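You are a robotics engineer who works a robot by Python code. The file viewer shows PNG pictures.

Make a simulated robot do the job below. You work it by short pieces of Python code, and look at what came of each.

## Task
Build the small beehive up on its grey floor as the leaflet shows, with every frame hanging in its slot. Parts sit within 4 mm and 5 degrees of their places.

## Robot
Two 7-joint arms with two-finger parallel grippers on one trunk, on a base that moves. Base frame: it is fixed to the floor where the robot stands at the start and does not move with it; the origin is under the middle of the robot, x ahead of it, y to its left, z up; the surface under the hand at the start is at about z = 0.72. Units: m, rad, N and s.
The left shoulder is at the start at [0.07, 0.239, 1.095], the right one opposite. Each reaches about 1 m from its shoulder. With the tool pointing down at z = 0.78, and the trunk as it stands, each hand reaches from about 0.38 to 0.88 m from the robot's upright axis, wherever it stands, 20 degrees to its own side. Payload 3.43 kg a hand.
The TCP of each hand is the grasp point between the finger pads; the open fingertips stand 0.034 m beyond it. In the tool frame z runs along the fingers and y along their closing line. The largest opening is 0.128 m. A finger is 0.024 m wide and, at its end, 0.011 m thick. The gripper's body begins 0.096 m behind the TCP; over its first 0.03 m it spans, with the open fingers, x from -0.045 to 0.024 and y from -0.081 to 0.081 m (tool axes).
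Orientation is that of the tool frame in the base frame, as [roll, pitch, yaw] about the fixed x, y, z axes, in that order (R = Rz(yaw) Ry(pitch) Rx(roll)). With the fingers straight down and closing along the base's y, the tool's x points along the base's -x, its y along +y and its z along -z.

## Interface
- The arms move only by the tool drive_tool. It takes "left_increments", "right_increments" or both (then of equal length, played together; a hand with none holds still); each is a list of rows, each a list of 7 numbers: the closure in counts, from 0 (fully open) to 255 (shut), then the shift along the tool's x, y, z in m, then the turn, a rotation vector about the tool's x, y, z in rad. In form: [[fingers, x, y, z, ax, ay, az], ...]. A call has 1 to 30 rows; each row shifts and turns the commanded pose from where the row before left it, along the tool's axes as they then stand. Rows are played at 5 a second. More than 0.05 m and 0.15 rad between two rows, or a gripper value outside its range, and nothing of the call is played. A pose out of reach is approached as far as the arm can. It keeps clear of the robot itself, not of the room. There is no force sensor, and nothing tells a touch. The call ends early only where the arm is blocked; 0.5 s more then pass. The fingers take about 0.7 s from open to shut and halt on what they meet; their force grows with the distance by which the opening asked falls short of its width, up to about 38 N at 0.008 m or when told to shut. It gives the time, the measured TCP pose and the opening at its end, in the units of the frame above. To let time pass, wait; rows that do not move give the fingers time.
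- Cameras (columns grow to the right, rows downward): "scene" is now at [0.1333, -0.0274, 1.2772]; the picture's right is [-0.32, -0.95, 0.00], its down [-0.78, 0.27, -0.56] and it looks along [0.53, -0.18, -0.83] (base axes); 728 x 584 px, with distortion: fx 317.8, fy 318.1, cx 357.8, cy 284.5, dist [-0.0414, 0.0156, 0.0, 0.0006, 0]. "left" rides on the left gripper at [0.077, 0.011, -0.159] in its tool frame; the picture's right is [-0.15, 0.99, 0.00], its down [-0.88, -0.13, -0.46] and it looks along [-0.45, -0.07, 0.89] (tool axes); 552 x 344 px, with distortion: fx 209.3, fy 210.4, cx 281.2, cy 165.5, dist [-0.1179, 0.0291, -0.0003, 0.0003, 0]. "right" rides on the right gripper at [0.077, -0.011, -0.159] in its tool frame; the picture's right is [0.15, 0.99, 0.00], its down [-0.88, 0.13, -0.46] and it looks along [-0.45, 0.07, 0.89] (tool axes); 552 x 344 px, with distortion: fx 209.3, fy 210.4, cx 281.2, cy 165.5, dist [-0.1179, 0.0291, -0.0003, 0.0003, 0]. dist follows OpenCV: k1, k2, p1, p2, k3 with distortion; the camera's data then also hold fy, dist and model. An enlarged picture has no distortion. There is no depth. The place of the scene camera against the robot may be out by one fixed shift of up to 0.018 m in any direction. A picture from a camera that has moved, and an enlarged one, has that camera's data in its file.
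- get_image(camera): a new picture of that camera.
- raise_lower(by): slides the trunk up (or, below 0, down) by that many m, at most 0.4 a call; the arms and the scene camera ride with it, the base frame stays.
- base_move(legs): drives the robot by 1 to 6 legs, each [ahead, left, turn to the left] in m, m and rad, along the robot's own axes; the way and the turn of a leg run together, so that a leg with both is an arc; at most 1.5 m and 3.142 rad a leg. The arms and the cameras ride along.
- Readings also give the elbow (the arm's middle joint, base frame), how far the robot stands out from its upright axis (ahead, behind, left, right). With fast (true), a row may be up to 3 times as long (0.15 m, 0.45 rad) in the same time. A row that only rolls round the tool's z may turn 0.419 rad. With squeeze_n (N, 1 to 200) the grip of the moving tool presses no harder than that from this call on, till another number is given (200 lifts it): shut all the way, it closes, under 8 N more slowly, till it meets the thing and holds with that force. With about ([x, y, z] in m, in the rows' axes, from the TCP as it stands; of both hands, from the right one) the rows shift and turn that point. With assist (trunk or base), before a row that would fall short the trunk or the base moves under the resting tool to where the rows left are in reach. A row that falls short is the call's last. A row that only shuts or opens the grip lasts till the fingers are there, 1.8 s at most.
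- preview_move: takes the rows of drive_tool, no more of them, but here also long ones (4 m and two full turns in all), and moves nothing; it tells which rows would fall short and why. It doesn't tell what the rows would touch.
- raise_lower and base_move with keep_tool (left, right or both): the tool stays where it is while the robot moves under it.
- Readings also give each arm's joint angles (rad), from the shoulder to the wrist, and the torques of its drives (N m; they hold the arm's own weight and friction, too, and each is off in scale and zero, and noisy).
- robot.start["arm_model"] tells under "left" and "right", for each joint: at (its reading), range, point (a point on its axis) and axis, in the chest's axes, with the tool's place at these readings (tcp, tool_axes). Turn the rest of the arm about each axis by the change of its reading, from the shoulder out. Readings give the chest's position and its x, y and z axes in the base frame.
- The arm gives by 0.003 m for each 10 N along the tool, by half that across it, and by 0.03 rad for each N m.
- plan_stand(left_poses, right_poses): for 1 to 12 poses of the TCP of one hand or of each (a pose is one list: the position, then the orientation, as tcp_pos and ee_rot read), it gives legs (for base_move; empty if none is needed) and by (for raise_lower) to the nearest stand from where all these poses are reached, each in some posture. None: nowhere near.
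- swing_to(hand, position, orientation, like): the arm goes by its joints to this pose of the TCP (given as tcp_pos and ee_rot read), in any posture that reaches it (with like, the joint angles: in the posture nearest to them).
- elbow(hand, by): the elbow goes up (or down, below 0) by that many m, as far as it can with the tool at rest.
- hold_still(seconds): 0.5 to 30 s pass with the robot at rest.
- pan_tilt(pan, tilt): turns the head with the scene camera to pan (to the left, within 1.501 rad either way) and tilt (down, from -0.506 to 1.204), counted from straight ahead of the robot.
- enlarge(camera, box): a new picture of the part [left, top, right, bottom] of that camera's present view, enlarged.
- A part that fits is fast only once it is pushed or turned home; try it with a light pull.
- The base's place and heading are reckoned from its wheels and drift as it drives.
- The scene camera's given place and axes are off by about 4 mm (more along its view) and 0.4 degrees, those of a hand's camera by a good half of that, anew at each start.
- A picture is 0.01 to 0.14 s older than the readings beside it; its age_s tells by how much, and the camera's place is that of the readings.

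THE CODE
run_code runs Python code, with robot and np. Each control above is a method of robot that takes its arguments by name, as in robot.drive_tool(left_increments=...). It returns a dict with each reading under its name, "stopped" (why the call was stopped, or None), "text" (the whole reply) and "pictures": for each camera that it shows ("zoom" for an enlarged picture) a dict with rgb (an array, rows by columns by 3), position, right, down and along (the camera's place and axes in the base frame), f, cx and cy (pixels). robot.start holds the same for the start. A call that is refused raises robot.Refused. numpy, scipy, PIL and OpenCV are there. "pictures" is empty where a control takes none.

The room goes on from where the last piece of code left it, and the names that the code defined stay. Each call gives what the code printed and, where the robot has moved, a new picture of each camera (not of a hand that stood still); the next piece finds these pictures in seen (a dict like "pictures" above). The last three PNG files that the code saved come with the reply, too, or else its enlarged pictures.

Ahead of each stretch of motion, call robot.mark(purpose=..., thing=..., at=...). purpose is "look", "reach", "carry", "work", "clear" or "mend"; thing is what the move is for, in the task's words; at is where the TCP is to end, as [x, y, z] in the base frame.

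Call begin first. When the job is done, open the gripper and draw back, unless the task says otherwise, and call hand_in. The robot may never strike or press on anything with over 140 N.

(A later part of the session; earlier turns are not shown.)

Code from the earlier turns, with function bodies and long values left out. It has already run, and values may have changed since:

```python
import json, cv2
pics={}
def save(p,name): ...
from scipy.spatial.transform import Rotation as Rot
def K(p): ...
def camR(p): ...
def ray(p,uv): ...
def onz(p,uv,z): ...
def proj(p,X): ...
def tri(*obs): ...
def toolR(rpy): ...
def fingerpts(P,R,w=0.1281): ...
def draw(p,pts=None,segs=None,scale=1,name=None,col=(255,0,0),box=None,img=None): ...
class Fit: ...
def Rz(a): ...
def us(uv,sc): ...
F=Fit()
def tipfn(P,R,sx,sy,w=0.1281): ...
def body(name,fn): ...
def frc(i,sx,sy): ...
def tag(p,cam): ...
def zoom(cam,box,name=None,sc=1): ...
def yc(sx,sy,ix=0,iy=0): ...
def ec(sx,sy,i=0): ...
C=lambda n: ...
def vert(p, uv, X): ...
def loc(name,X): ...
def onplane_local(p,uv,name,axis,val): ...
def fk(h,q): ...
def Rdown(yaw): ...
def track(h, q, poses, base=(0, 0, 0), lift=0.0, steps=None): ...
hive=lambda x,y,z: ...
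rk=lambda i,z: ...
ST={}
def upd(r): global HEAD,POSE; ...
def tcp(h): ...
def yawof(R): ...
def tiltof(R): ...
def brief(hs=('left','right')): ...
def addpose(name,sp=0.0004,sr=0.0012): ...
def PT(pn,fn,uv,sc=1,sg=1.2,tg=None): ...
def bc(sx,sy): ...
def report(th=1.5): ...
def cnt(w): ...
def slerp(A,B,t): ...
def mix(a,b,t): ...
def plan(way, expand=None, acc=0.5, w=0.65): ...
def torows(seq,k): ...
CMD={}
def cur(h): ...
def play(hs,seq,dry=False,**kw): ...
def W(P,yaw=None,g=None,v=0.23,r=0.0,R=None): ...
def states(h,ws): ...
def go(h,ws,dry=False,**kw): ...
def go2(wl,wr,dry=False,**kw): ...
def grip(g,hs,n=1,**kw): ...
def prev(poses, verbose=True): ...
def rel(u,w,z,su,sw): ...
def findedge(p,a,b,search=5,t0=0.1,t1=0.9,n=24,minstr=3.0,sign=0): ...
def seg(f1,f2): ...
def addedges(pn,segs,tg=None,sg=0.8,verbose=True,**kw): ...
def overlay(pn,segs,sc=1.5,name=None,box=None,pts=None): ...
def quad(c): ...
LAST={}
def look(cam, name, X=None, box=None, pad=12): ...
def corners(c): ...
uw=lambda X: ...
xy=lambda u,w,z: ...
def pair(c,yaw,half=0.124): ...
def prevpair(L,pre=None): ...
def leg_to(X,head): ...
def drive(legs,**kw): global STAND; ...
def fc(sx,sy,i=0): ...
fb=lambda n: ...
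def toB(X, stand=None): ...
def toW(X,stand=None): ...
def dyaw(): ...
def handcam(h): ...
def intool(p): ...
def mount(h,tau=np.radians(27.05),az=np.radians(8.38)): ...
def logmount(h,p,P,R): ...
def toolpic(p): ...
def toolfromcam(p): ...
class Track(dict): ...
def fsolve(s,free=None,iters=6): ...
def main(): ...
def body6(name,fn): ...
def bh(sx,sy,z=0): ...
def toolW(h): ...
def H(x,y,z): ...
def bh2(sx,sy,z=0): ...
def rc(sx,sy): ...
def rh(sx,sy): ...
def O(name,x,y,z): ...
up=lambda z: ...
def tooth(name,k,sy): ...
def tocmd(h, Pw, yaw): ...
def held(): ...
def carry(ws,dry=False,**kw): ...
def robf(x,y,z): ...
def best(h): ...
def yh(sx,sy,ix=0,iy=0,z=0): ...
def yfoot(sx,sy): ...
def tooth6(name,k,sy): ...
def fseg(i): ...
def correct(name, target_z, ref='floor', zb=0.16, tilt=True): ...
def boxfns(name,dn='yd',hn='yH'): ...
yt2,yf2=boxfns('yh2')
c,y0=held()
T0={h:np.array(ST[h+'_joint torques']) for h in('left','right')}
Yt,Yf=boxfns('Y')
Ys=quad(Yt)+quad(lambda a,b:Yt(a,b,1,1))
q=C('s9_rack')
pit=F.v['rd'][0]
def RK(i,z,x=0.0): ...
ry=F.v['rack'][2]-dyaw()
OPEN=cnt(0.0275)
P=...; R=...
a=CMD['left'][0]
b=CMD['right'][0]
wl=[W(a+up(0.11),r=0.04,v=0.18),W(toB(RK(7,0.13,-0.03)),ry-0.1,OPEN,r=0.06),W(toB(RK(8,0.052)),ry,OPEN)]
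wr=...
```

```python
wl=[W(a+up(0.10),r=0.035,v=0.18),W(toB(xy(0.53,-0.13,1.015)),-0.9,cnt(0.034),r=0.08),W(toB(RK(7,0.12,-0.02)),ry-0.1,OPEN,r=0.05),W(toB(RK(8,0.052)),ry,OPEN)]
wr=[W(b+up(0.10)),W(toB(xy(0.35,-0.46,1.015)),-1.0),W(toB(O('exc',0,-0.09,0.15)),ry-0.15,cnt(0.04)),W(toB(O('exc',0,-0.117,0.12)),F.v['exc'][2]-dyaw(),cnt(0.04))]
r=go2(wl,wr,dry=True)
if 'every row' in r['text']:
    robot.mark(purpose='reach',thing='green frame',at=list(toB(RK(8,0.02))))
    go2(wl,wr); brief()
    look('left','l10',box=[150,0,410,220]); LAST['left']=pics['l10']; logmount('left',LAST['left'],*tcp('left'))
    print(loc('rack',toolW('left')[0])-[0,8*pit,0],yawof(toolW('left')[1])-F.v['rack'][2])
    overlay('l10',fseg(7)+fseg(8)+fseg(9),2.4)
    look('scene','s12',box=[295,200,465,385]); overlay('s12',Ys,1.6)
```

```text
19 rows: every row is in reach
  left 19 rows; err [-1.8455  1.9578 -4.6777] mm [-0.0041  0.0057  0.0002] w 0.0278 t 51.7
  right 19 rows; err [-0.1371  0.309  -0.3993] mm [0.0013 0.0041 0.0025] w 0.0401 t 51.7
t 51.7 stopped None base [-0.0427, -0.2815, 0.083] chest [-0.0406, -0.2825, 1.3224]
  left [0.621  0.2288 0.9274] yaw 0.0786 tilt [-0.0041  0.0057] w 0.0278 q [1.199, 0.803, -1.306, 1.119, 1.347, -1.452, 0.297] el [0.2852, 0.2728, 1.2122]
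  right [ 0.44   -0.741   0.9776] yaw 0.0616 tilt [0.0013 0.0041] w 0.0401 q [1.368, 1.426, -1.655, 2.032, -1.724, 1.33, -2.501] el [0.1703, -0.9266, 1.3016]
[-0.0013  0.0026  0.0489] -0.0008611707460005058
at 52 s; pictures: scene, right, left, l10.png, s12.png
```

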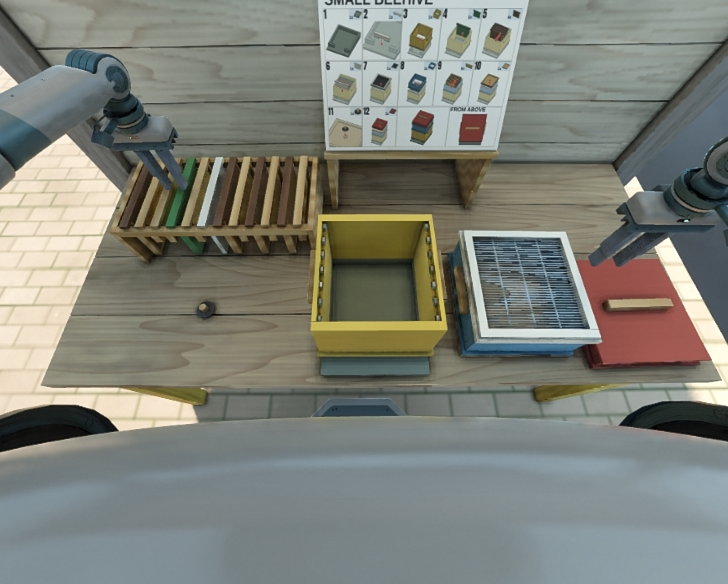

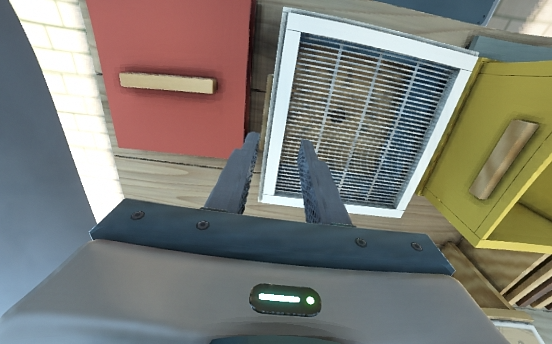

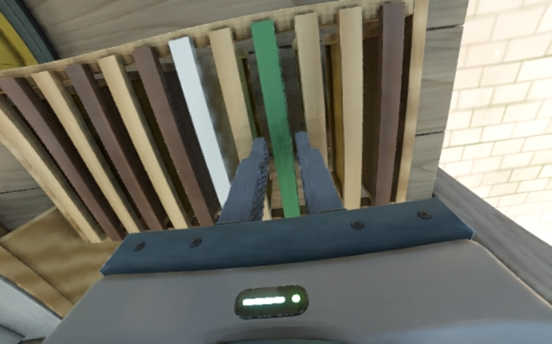

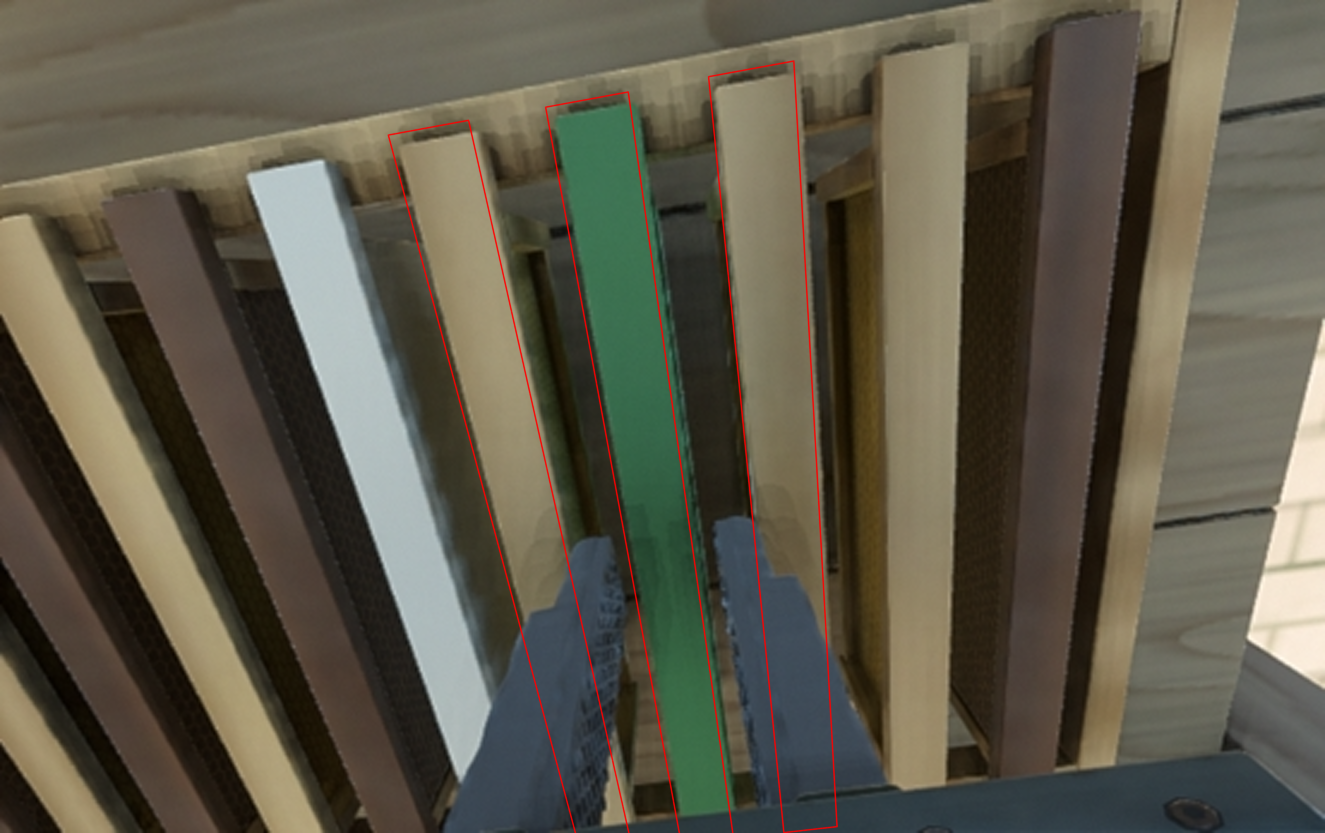

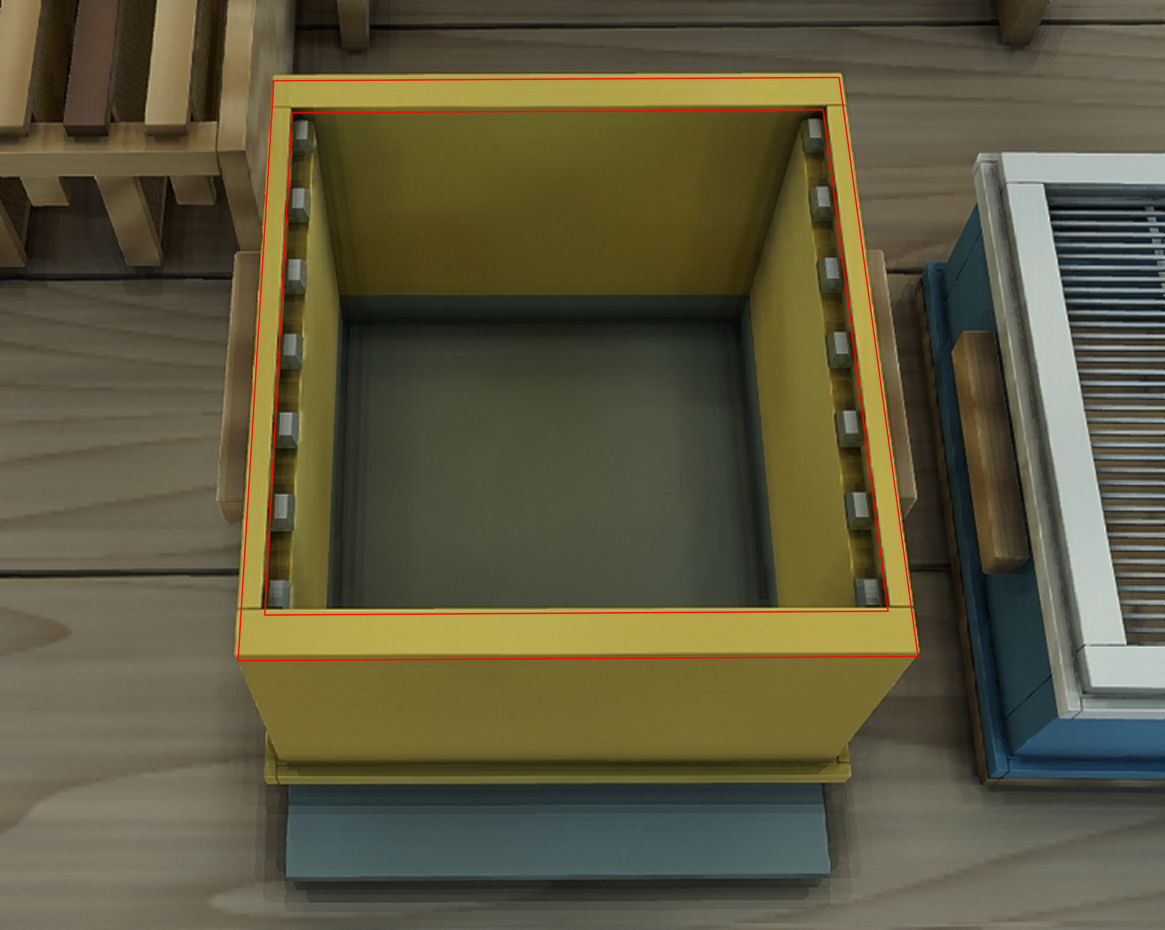

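```python
for fn,uv in [(Yt(1,1),(274,75)),(Yt(1,-1),(842,73)),(Yt(-1,1),(235,655)),(Yt(-1,-1),(919,653)),(Yt(1,1,1,1),(291,107)),(Yt(1,-1,1,1),(825,105)),(Yt(-1,1,1,1),(262,608)),(Yt(-1,-1,1,1),(890,607))]: PT('s12',fn,uv,1.6,1.0)
F.prior['Y']=(np.r_[H(0,0,0.929),0,0,F.v['floor'][2]],np.array([.003,.003,.001,.001,.001,.02]))
for fn,uv in [(Yf(-1,1),(318,247)),(Yf(-1,-1),(525,642))]: PT('l9',fn,uv,2,0.8)
for fn,uv in [(Yf(1,1),(784,254)),(Yf(1,-1),(583,644))]: PT('r8',fn,uv,2,0.8)
for k,uv in zip((3,2,1,0),[(716,56),(539,87),(365,116),(199,145)]): PT('l9',tooth6('Y',k,1),uv,2,2)
for k,uv in zip((-3,-2,-1,0,1),[(378,64),(551,96),(719,129),(881,160),(1036,191)]): PT('r8',tooth6('Y',k,1),uv,2,2)
for i,(a,b) in {4:((-3,220),(44,213)),5:((104,202),(175,189)),6:((247,174),(324,160)),7:((399,145),(476,132)),8:((555,115),(632,102)),9:((716,87),(795,73)),10:((881,56),(968,43)),11:((1053,26),(1141,11))}.items():
    if i>4: PT('l10',frc(i,-1,-1),a,2.4,1.0); PT('l10',frc(i,-1,1),b,2.4,1.0)
print(F.solve()); F.show(['stand_3','Y','rack','rd','cam_left','pose_'+pics['l10']['pose']]); print(loc('floor',F.v['Y'][:3]),F.v['Y'][5]-F.v['floor'][2]); report(2)
src6='''
def barfit(p,P0,yaw0,name,tool=False,show=True,search=7,t1=0.5,sc=2.0):
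    # top bar of a frame; near end at local -x. tool=True: in the tool frame of the picture's hand
    q=F.cam(toolpic(p)) if tool else F.cam(p); q.pop('_e',None); G=Fit(); G.cam=lambda p,v=None:p
    G.add('b',[P0[0],P0[1],yaw0,P0[2]],[0.01,0.01,0.03,0.0003]); G.add('w',[0.0199],0.0004)
    c=lambda sx,sy:body('b',lambda v:[sx*0.115,sy*v['w'][0]/2,0]); mid=body('b',lambda v:[-0.09,0,0])
    segs=[(seg(c(-1,1),c(1,1)),dict(t0=0.06,t1=t1)),(seg(c(-1,-1),c(1,-1)),dict(t0=0.06,t1=t1)),(seg(c(-1,1),c(-1,-1)),dict(t0=0.2,t1=0.8))]
    global_cam=F.cam; F.cam=G.cam
    try:
        for it in range(2):
            G.lines=[];q['_e']=[]
            for s,kw in segs:
                r=findedge(q,*s(G.v),search=search if it==0 else 2.5,minstr=1.5,**kw)
                if r is not None: G.lines.append((q,s,r[0],0.7,'')); q['_e'].append(r[1])
            G.solve()
    finally: F.cam=global_cam
    if show:
        im=draw(q,segs=[s(G.v) for s,_ in segs],scale=sc)
        for e in q['_e']:
            for uv in (e+0.5)*sc-0.5: cv2.circle(im,(int(round(uv[0])),int(round(uv[1]))),3,(0,255,0),1,cv2.LINE_AA)
        save(im,name+'.png')
    v=G.v['b']; print('  bar',v,'w',G.v['w'],'edges',len(G.lines)); return np.array([v[0],v[1],v[3]]),v[2]
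'''
exec(src6)
look('left','l10b',box=[205,0,345,150])
Pb,ybar=barfit(pics['l10b'],RK(8,0),F.v['rack'][2],'a'); print(loc('rack',Pb)-[0,8*F.v['rd'][0],0])
```

```text
rms 0.57 n 832
stand_3 [-0.0051  0.0025  0.018 ] +- [0.0005 0.0005 0.0012]
Y [ 0.397  -0.2788  0.9294  0.0002 -0.0003  0.0921] +- [0.0007 0.0006 0.0007 0.0009 0.0009 0.002 ]
rack [ 0.6394 -0.0723  0.0951  0.8791] +- [0.0007 0.0005 0.0012 0.0008]
rd [0.0385 0.23   0.0196] +- [0.0001 0.0004 0.0002]
cam_left [-0.0003  0.0005  0.001   0.0008  0.0016  0.0016] +- [0.0004 0.0004 0.0007 0.0014 0.0011 0.001 ]
pose_l21 [-0.0003 -0.0003  0.0003 -0.0008  0.0007 -0.0001] +- [0.0004 0.0004 0.0004 0.0011 0.0012 0.0011]
[0.0002 0.0007 0.1609] -0.0011922058842852162
FL [306. 463.] [ 2.5711 -0.5014]
r6 [392.4545 122.9091] [-0.5351  2.2152]
  bar [0.61   0.2344 0.0946 0.8791] w [0.02] edges 3
[-0.0002  0.0001  0.    ]
at 52 s; pictures: a.png
```

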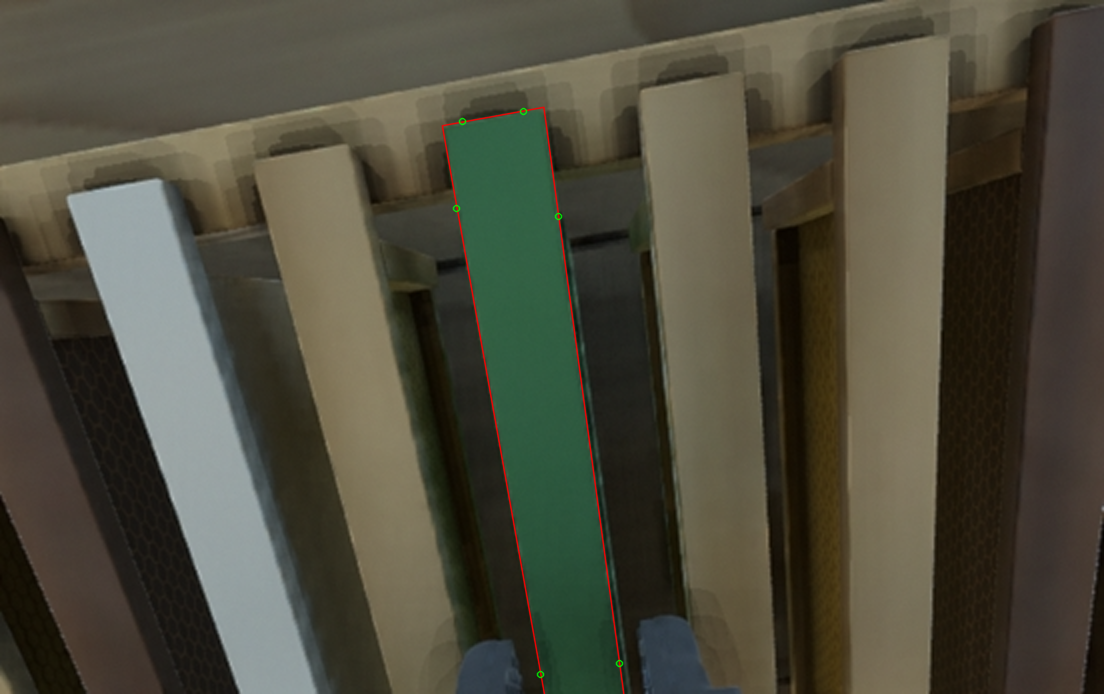

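```python
def toolW(h,p=None):
    p=p or LAST[h]; q=F.cam(p); qt=F.cam(toolpic(p)); R=camR(q)@camR(qt).T; return q['position']-R@qt['position'],R
def sync(h):
    # take the commanded pose to be where the hand camera says the tool is (level)
    P,R=toolW(h); CMD[h]=(toB(P),Rdown(yawof(R)-dyaw())); return P,R
GZ=0.020
LAST['left']=pics['l10b']; P,R=sync('left'); print(P-Pb,tiltof(R))
go('left',[W(toB(Pb+up(0.040)),ybar-dyaw(),v=0.06,r=0.004),W(toB(Pb+up(GZ)),v=0.08)])
grip(255,['left'],squeeze_n=30)
look('left','l11',box=[205,0,345,150]); LAST['left']=pics['l11']; P,R=toolW('left'); print(R.T@(Pb-P),tiltof(R))
Pb2,yb2=barfit(pics['l11'],Pb,ybar,'a',t1=0.42); print(Pb2-Pb,yb2-ybar,'in tool',R.T@(Pb2-P))
```

```text
[-0.0036  0.0009  0.0502] [-0.0038  0.0054]
  left 3 rows; err [ 0.9782 -1.8247 -0.6735] mm [-0.0039  0.0037  0.002 ] w 0.0278 t 52.9
  grip [0.0214] None
[-0.0003 -0.0002  0.0196] [-0.0036  0.0033]
  bar [0.6089 0.2346 0.0951 0.8791] w [0.02] edges 3
[-0.0011  0.0001  0.    ] 0.0004666531789829509 in tool [0.0008 0.     0.0196]
at 53 s; pictures: scene, left, a.png
```

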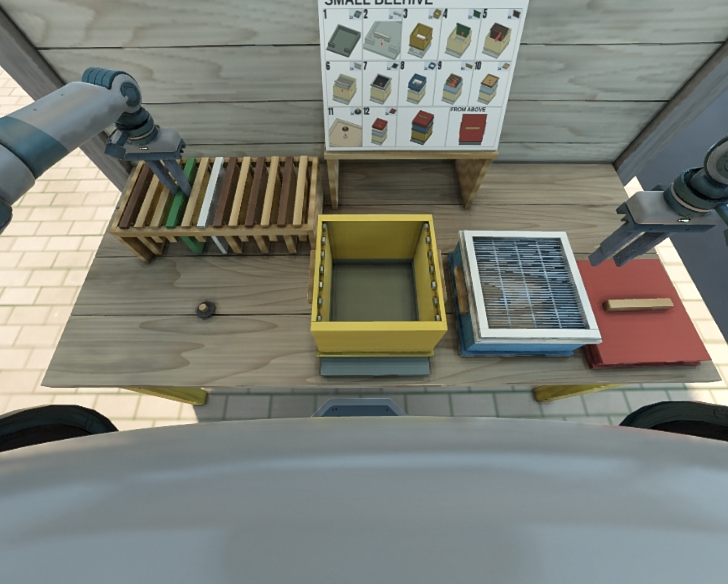

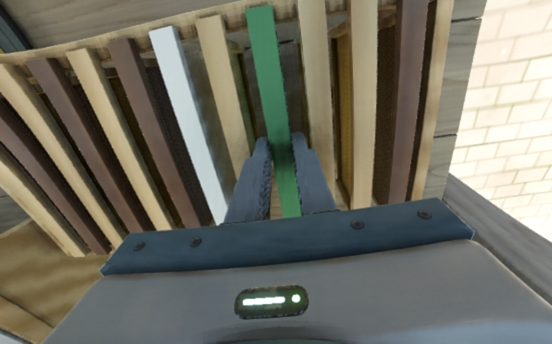

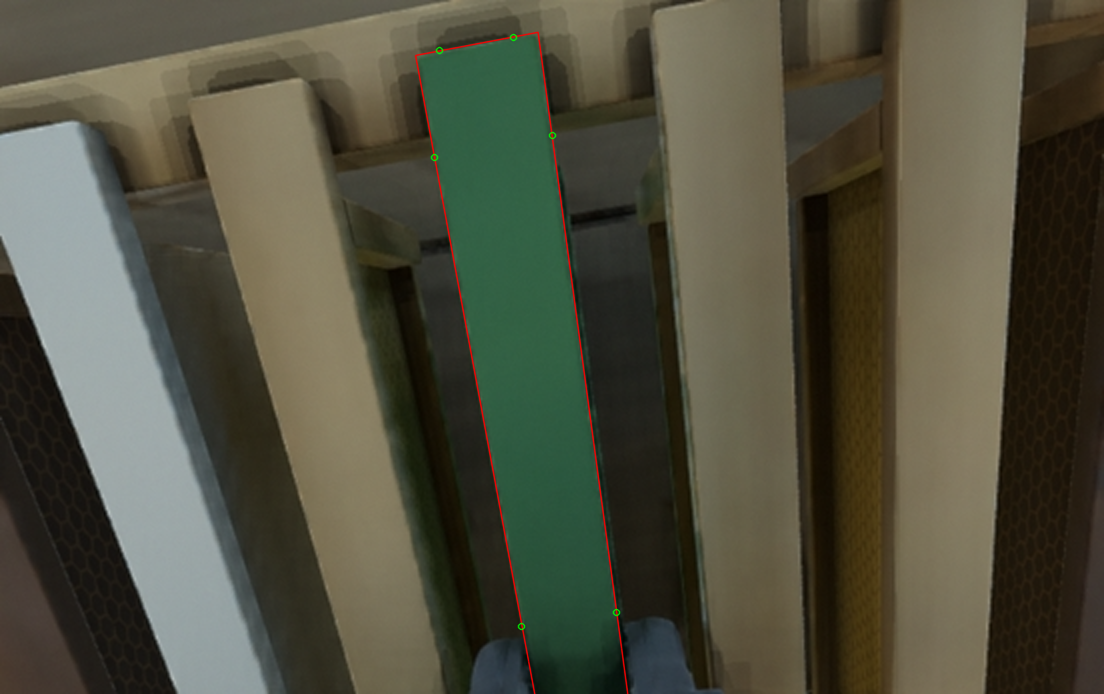

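```python
def BX(name,x,y,z): return F.v[name][:3]+Rz(F.v[name][5])@np.array([x,y,z])
def slotx(k): return (k-2.5)*F.v['td'][0]   # k=0 front ... 5 rear
ob=R.T@(Pb2-P); oy=yb2-yawof(R); print(ob,oy)
P,R=sync('left'); P0=CMD['left'][0]
ty=F.v['Y'][5]-np.pi/2-oy
def over(name,k,z): return toB(BX(name,slotx(k),0,z)-Rdown(ty)@ob)
ws=[W(P0+up(0.225),v=0.2,r=0.045),W(over('Y',5,0.18),ty-dyaw())]
r=go('left',ws,dry=True)
if 'every row' in r['text']:
    robot.mark(purpose='carry',thing='green frame',at=list(over('Y',5,-0.005)))
    go('left',ws); brief(['left'])
    look('left','l12',box=[205,0,345,150]); LAST['left']=pics['l12']; P,R=toolW('left')
    Pb3,yb3=barfit(pics['l12'],P+R@ob,yawof(R),'a',t1=0.42); print('in tool',R.T@(Pb3-P),yb3-yawof(R),'in box',Rz(-F.v['Y'][5])@(Pb3-F.v['Y'][:3]))
    def framesegs(P,R,ob,depth=0.149,hw=0.01):
        T=lambda x,y,z:P+R@(ob+np.array([x,y,z]))
        out=[]
        for y in(-hw,hw):
            L=[T(-.115,y,0),T(.115,y,0),T(.115,y,.008),T(.1,y,.008),T(.1,y,depth),T(-.1,y,depth),T(-.1,y,.008),T(-.115,y,.008),T(-.115,y,0)]
            out+=[(lambda v,a=a,b=b:(a,b)) for a,b in zip(L[:-1],L[1:])]
        return out
    look('scene','s13',np.array([P,P+R@[.12,0,.18],P+R@[-.12,0,.18],P+R@[-.12,0,0],P+R@[.12,0,0]]),pad=20); overlay('s13',framesegs(P,R,ob)+Ys,1.6)
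```

```text
[0.0008 0.     0.0196] 0.0005544300733480861
20 rows: every row is in reach
  left 20 rows; err [ 4.3012 -0.6083  2.9964] mm [-0.001   0.0005  0.0027] w 0.0214 t 58.6
t 58.6 stopped None base [-0.0427, -0.2815, 0.083] chest [-0.0387, -0.2838, 1.3194]
  left [ 0.4957 -0.2761  1.132 ] yaw -1.4946 tilt [-0.001   0.0005] w 0.0214 q [1.525, 0.211, -1.379, 1.77, 1.56, -1.754, -0.016] el [0.4268, 0.0516, 1.308]
  bar [ 0.4914 -0.272  -1.4742  1.1127] w [0.0199] edges 3
in tool [0.0005 0.0002 0.0196] 0.0015270388517800715 in box [ 0.0946 -0.0019  0.1833]
at 59 s; pictures: scene, left, a.png, s13.png
```

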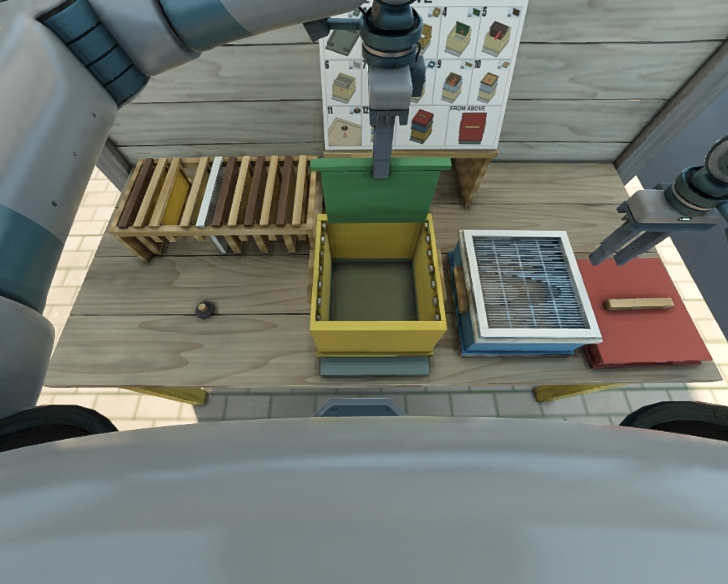

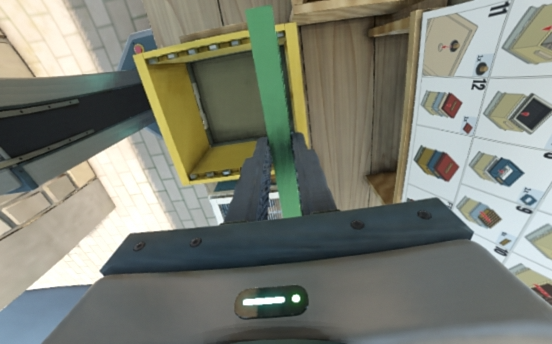

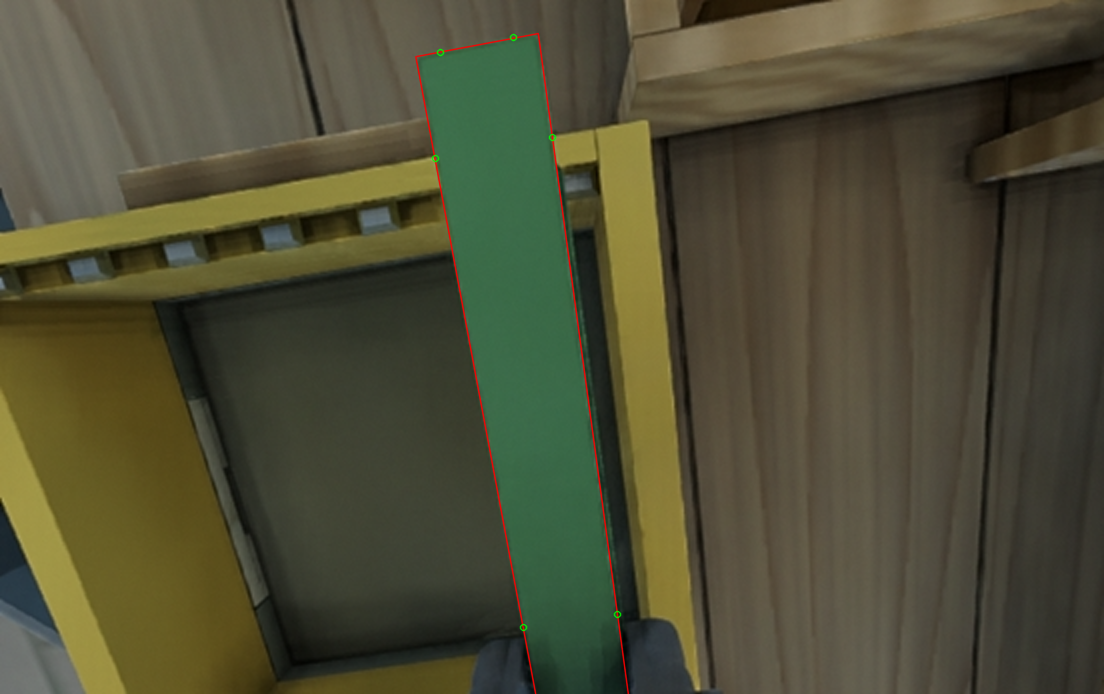

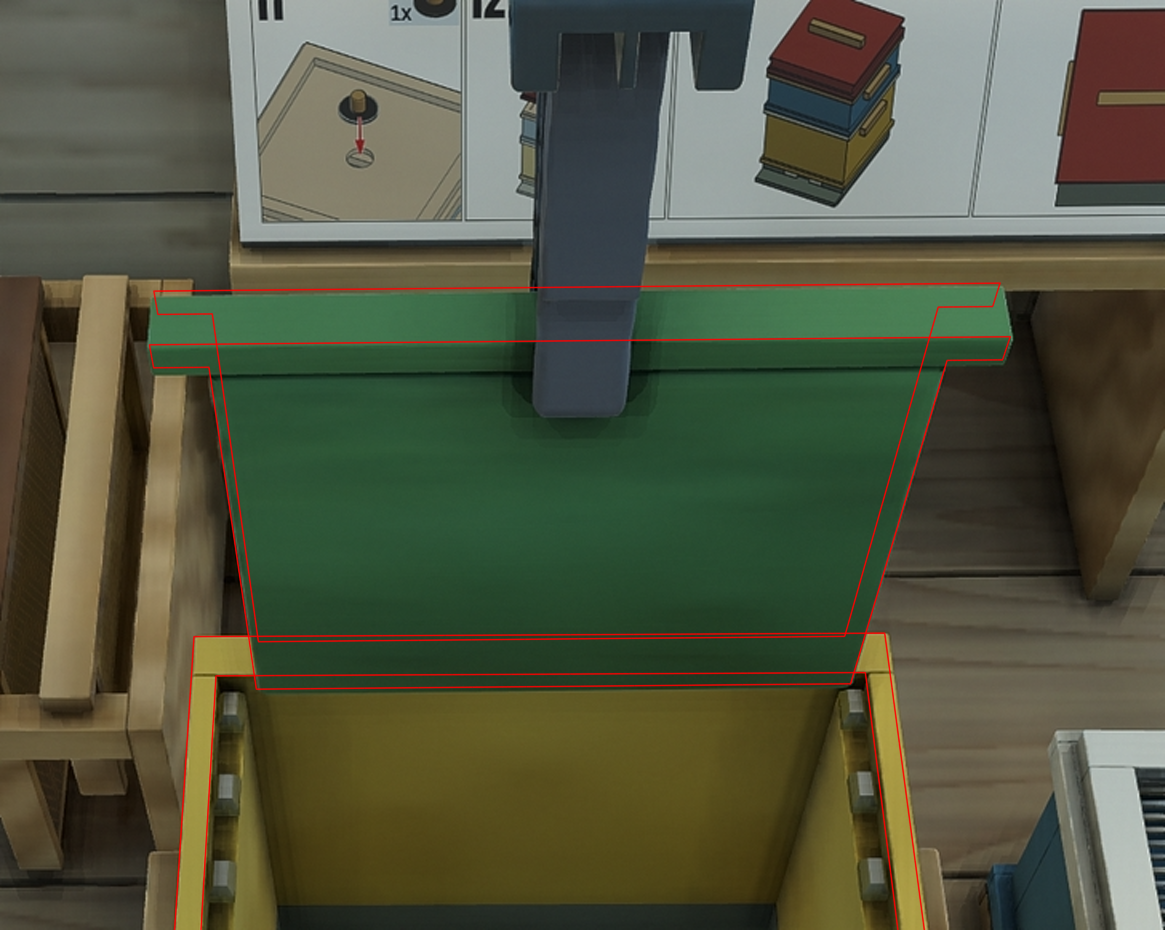

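```python
ob=R.T@(Pb3-P); oy=yb3-yawof(R); ty=F.v['Y'][5]-np.pi/2-oy
sync('left')
go('left',[W(over('Y',5,0.16),ty-dyaw(),v=0.1,r=0.01),W(over('Y',5,0.019),v=0.16)])
src7='''
def boxfit(p,name,k,out,sc=2.0,show=True):
    # the box's top edges in one hand picture; gives its pose as this picture has it
    q=F.cam(p); q.pop('_e',None); G=Fit(); G.cam=lambda p,v=None:p; v=F.v[name]
    G.add('b',[v[0],v[1],v[5],v[2]],[0.004,0.004,0.004,0.0006]); d=F.v['yd']
    c=lambda sx,sy,i=0:body('b',lambda v:[sx*(d[0]/2-i*d[2]),sy*(d[1]/2-i*d[3]),0])
    xs=(slotx(k)+d[0]/2-d[2])/(d[0]-2*d[2]); segs=[]
    for t0,t1 in((0.02,xs-0.1),(xs+0.1,0.98)):
        if t1-t0>0.15: segs+=[(seg(c(-1,1,1),c(1,1,1)),dict(t0=t0,t1=t1))]
    for sx in(-1,1):
        t1=0.42 if (sx==1 and k>=4) or (sx==-1 and k<=1) else 0.7
        segs+=[(seg(c(sx,1,1),c(sx,-1,1)),dict(t0=0.05,t1=t1)),(seg(c(sx,1),c(sx,-1)),dict(t0=0.08,t1=t1))]
    gc=F.cam; F.cam=G.cam
    try:
        for it in range(2):
            G.lines=[];q['_e']=[]
            for s,kw in segs:
                r=findedge(q,*s(G.v),search=4.5 if it==0 else 2,minstr=1.5,**kw)
                if r is not None: G.lines.append((q,s,r[0],0.6,'')); q['_e'].append(r[1])
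            msg=G.solve()
    finally: F.cam=gc
    if show:
        im=draw(q,segs=[s(G.v) for s,_ in segs],scale=sc)
        for e in q['_e']:
            for uv in (e+0.5)*sc-0.5: cv2.circle(im,(int(round(uv[0])),int(round(uv[1]))),3,(0,255,0),1,cv2.LINE_AA)
        save(im,out+'.png')
    b=G.v['b']; print('  box seen off by',Rz(-v[5])@(np.array([b[0],b[1],b[3]])-v[:3])*1000,'mm',round(b[2]-v[5],4),msg); return np.array([b[0],b[1],b[3]]),b[2]
def seatcheck(name,k,n):
    look('left','l%s'%n,box=[20,0,540,240]); LAST['left']=pics['l%s'%n]; P,R=toolW('left')
    Pc,yc_=boxfit(LAST['left'],name,k,'a',sc=2.4)
    look('left','l%sb'%n,box=[205,0,345,150])
    Pb,yb=barfit(pics['l%sb'%n],P+R@ob,yawof(R),'b',t1=0.42,sc=1.6)
    e=Rz(-yc_)@(Pb-Pc)-[slotx(k),0,0]; ey=yb+np.pi/2-yc_
    print('  in tool',R.T@(Pb-P),'bar off its slot',e*1000,'mm, yaw %.4f'%ey,'tilt',tiltof(R))
    return e,ey,yc_
'''
exec(src7)
e,ey,yc_=seatcheck('Y',5,13)
look('scene','s14',box=[300,185,455,290]); overlay('s14',Ys,1.5)
```

```text
left 8 rows; err [-2.309  -0.4106 -0.204 ] mm [-0.0009 -0.0017  0.0056] w 0.0214 t 60.7
  box seen off by [0.5172 0.1061 0.4174] mm -0.0008 rms 0.27 n 10
  bar [ 0.4843 -0.2706 -1.4782  0.9494] w [0.02] edges 3
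  in tool [0.0006 0.     0.0196] bar off its slot [-2.306   0.1233 19.5514] mm, yaw 0.0013 tilt [-0.0036 -0.0022]
at 61 s; pictures: scene, left, a.png, b.png, s14.png
```

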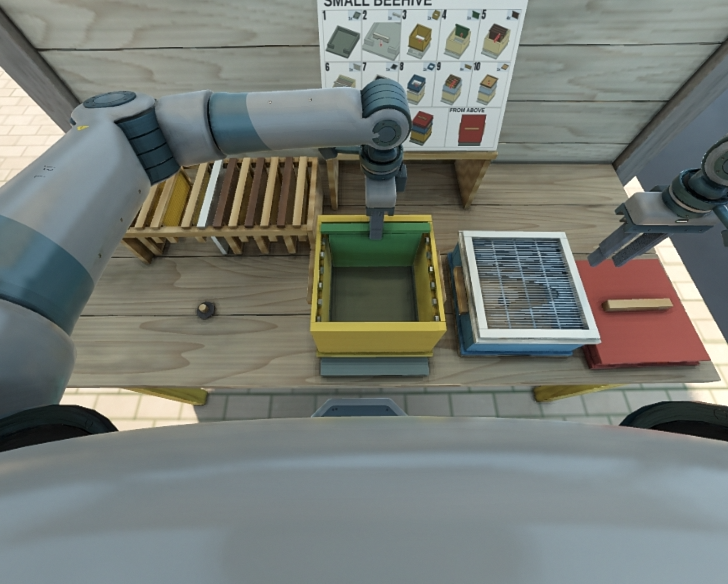

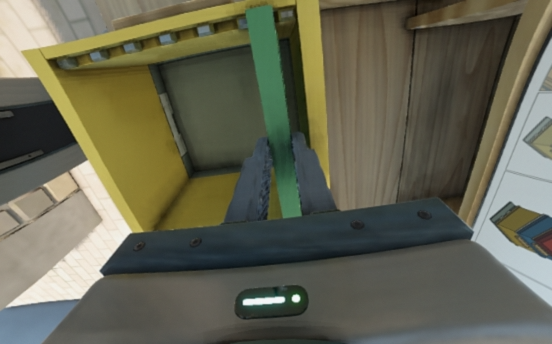

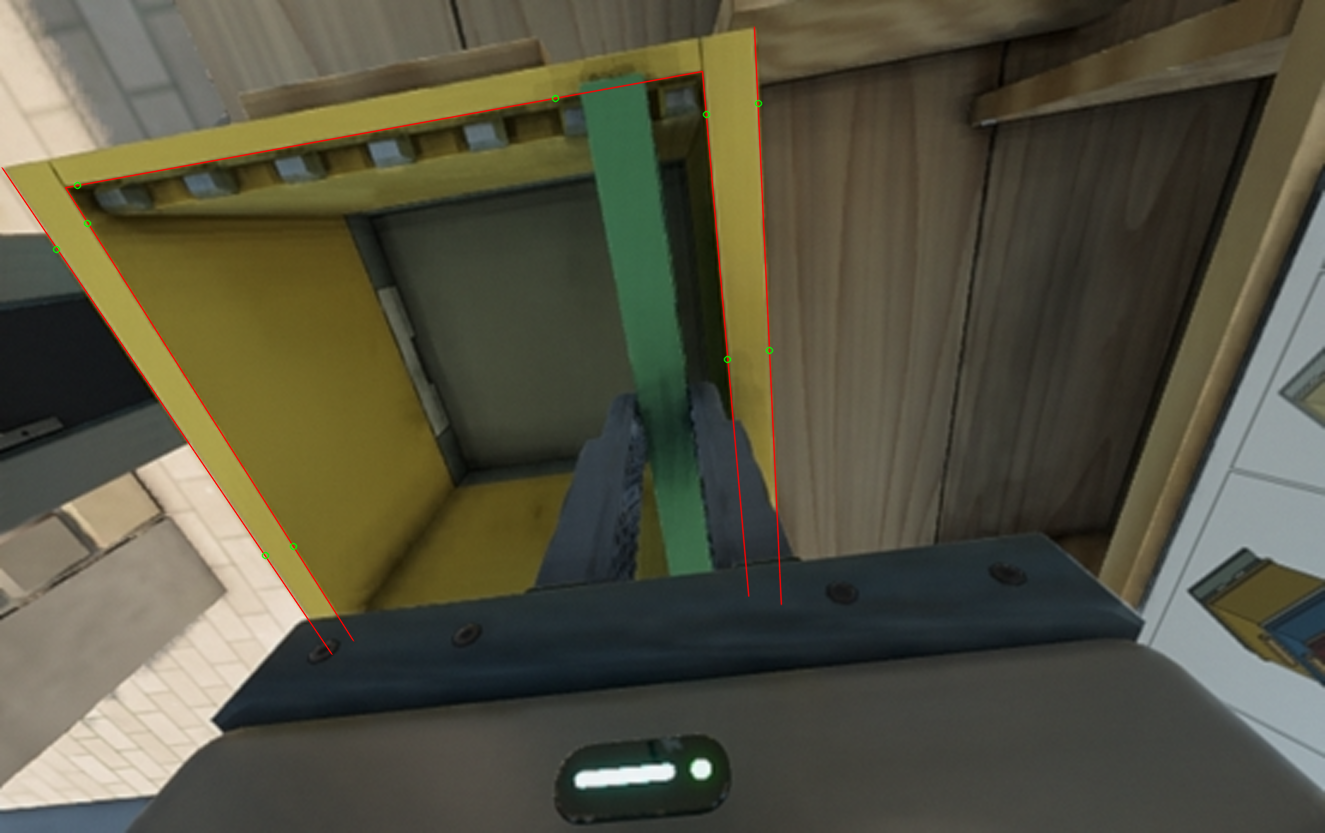

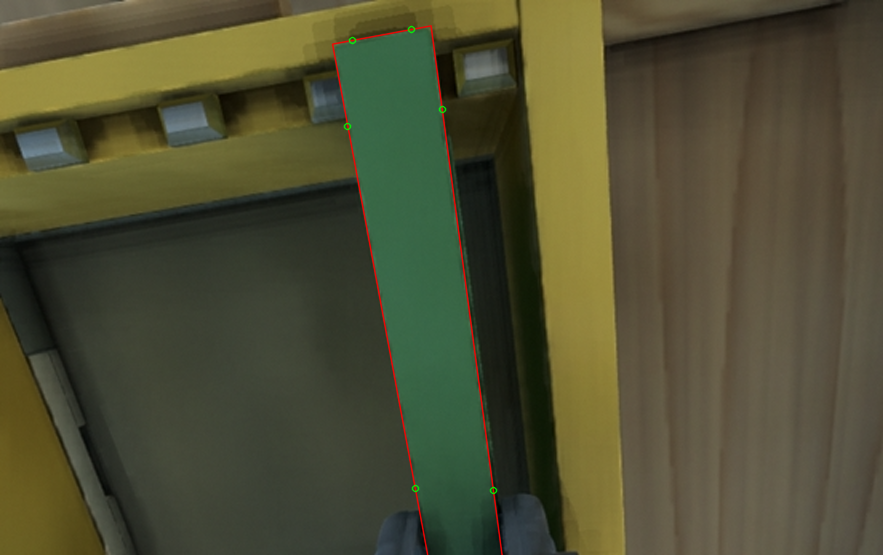

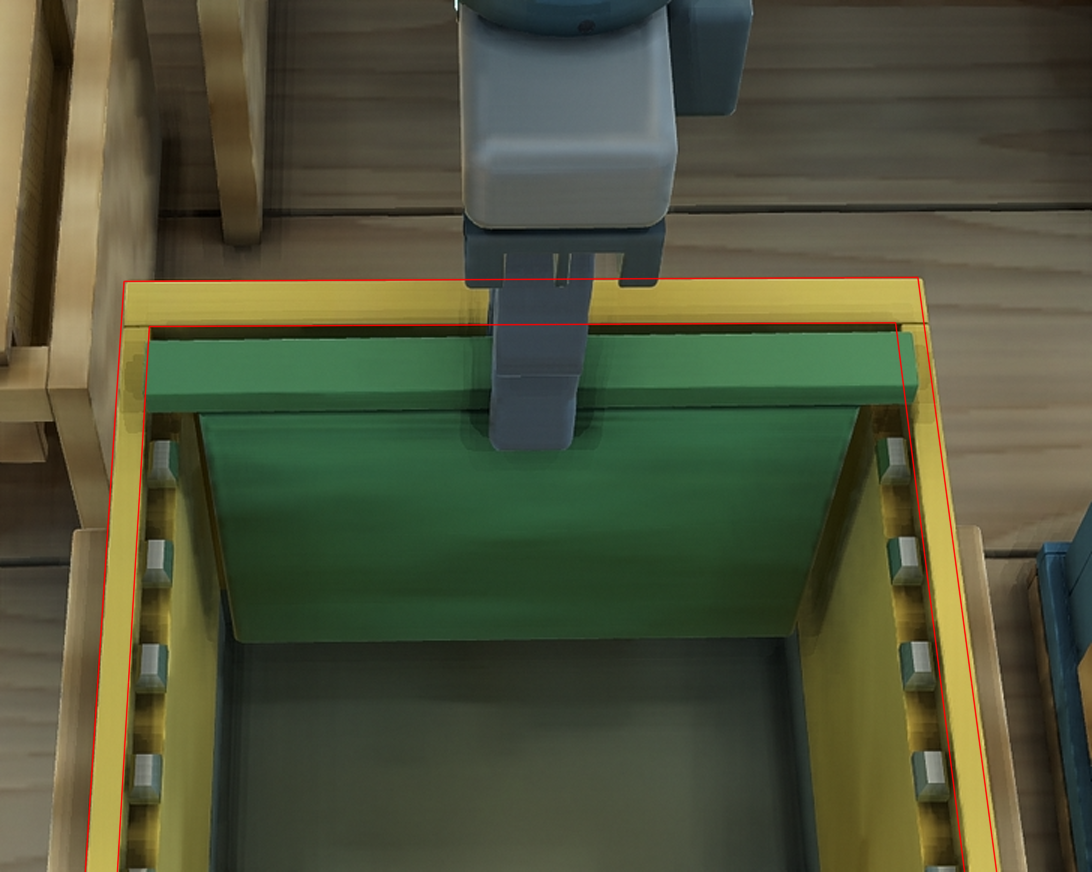

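```python
def seat(e,ey,yc_,press=0.0015,zf=-0.005):
    P0,R0=CMD['left']; d=-Rz(yc_-dyaw())@np.array([e[0],e[1],0]); y=yawof(R0)-ey
    go('left',[W(P0+d+up(-0.006),y,v=0.04,r=0.003),W(P0+d+up(zf-e[2]-press),v=0.045)])
T0=np.array(ST['left_joint torques'])
seat(e,ey,yc_); print(np.array(ST['left_joint torques'])-T0)
e,ey,yc_=seatcheck('Y',5,14)
look('scene','s15',box=[300,185,455,290]); overlay('s15',[],1.5)
```

```text
left 4 rows; err [-1.3179 -0.4566  2.5475] mm [ 0.0022 -0.0024  0.0049] w 0.0214 t 61.9
[-4.66  0.49 -3.   -0.09  0.    0.6  -0.03]
  box seen off by [ 0.4559 -0.3524  0.3977] mm 0.0009 rms 0.51 n 10
  bar [ 0.4866 -0.2683 -1.4771  0.9259] w [0.02] edges 3
  in tool [0.0021 0.     0.0196] bar off its slot [ 0.2349  2.465  -3.8927] mm, yaw 0.0007 tilt [ 0.0012 -0.0003]
at 62 s; pictures: scene, left, a.png, b.png, s15.png
```

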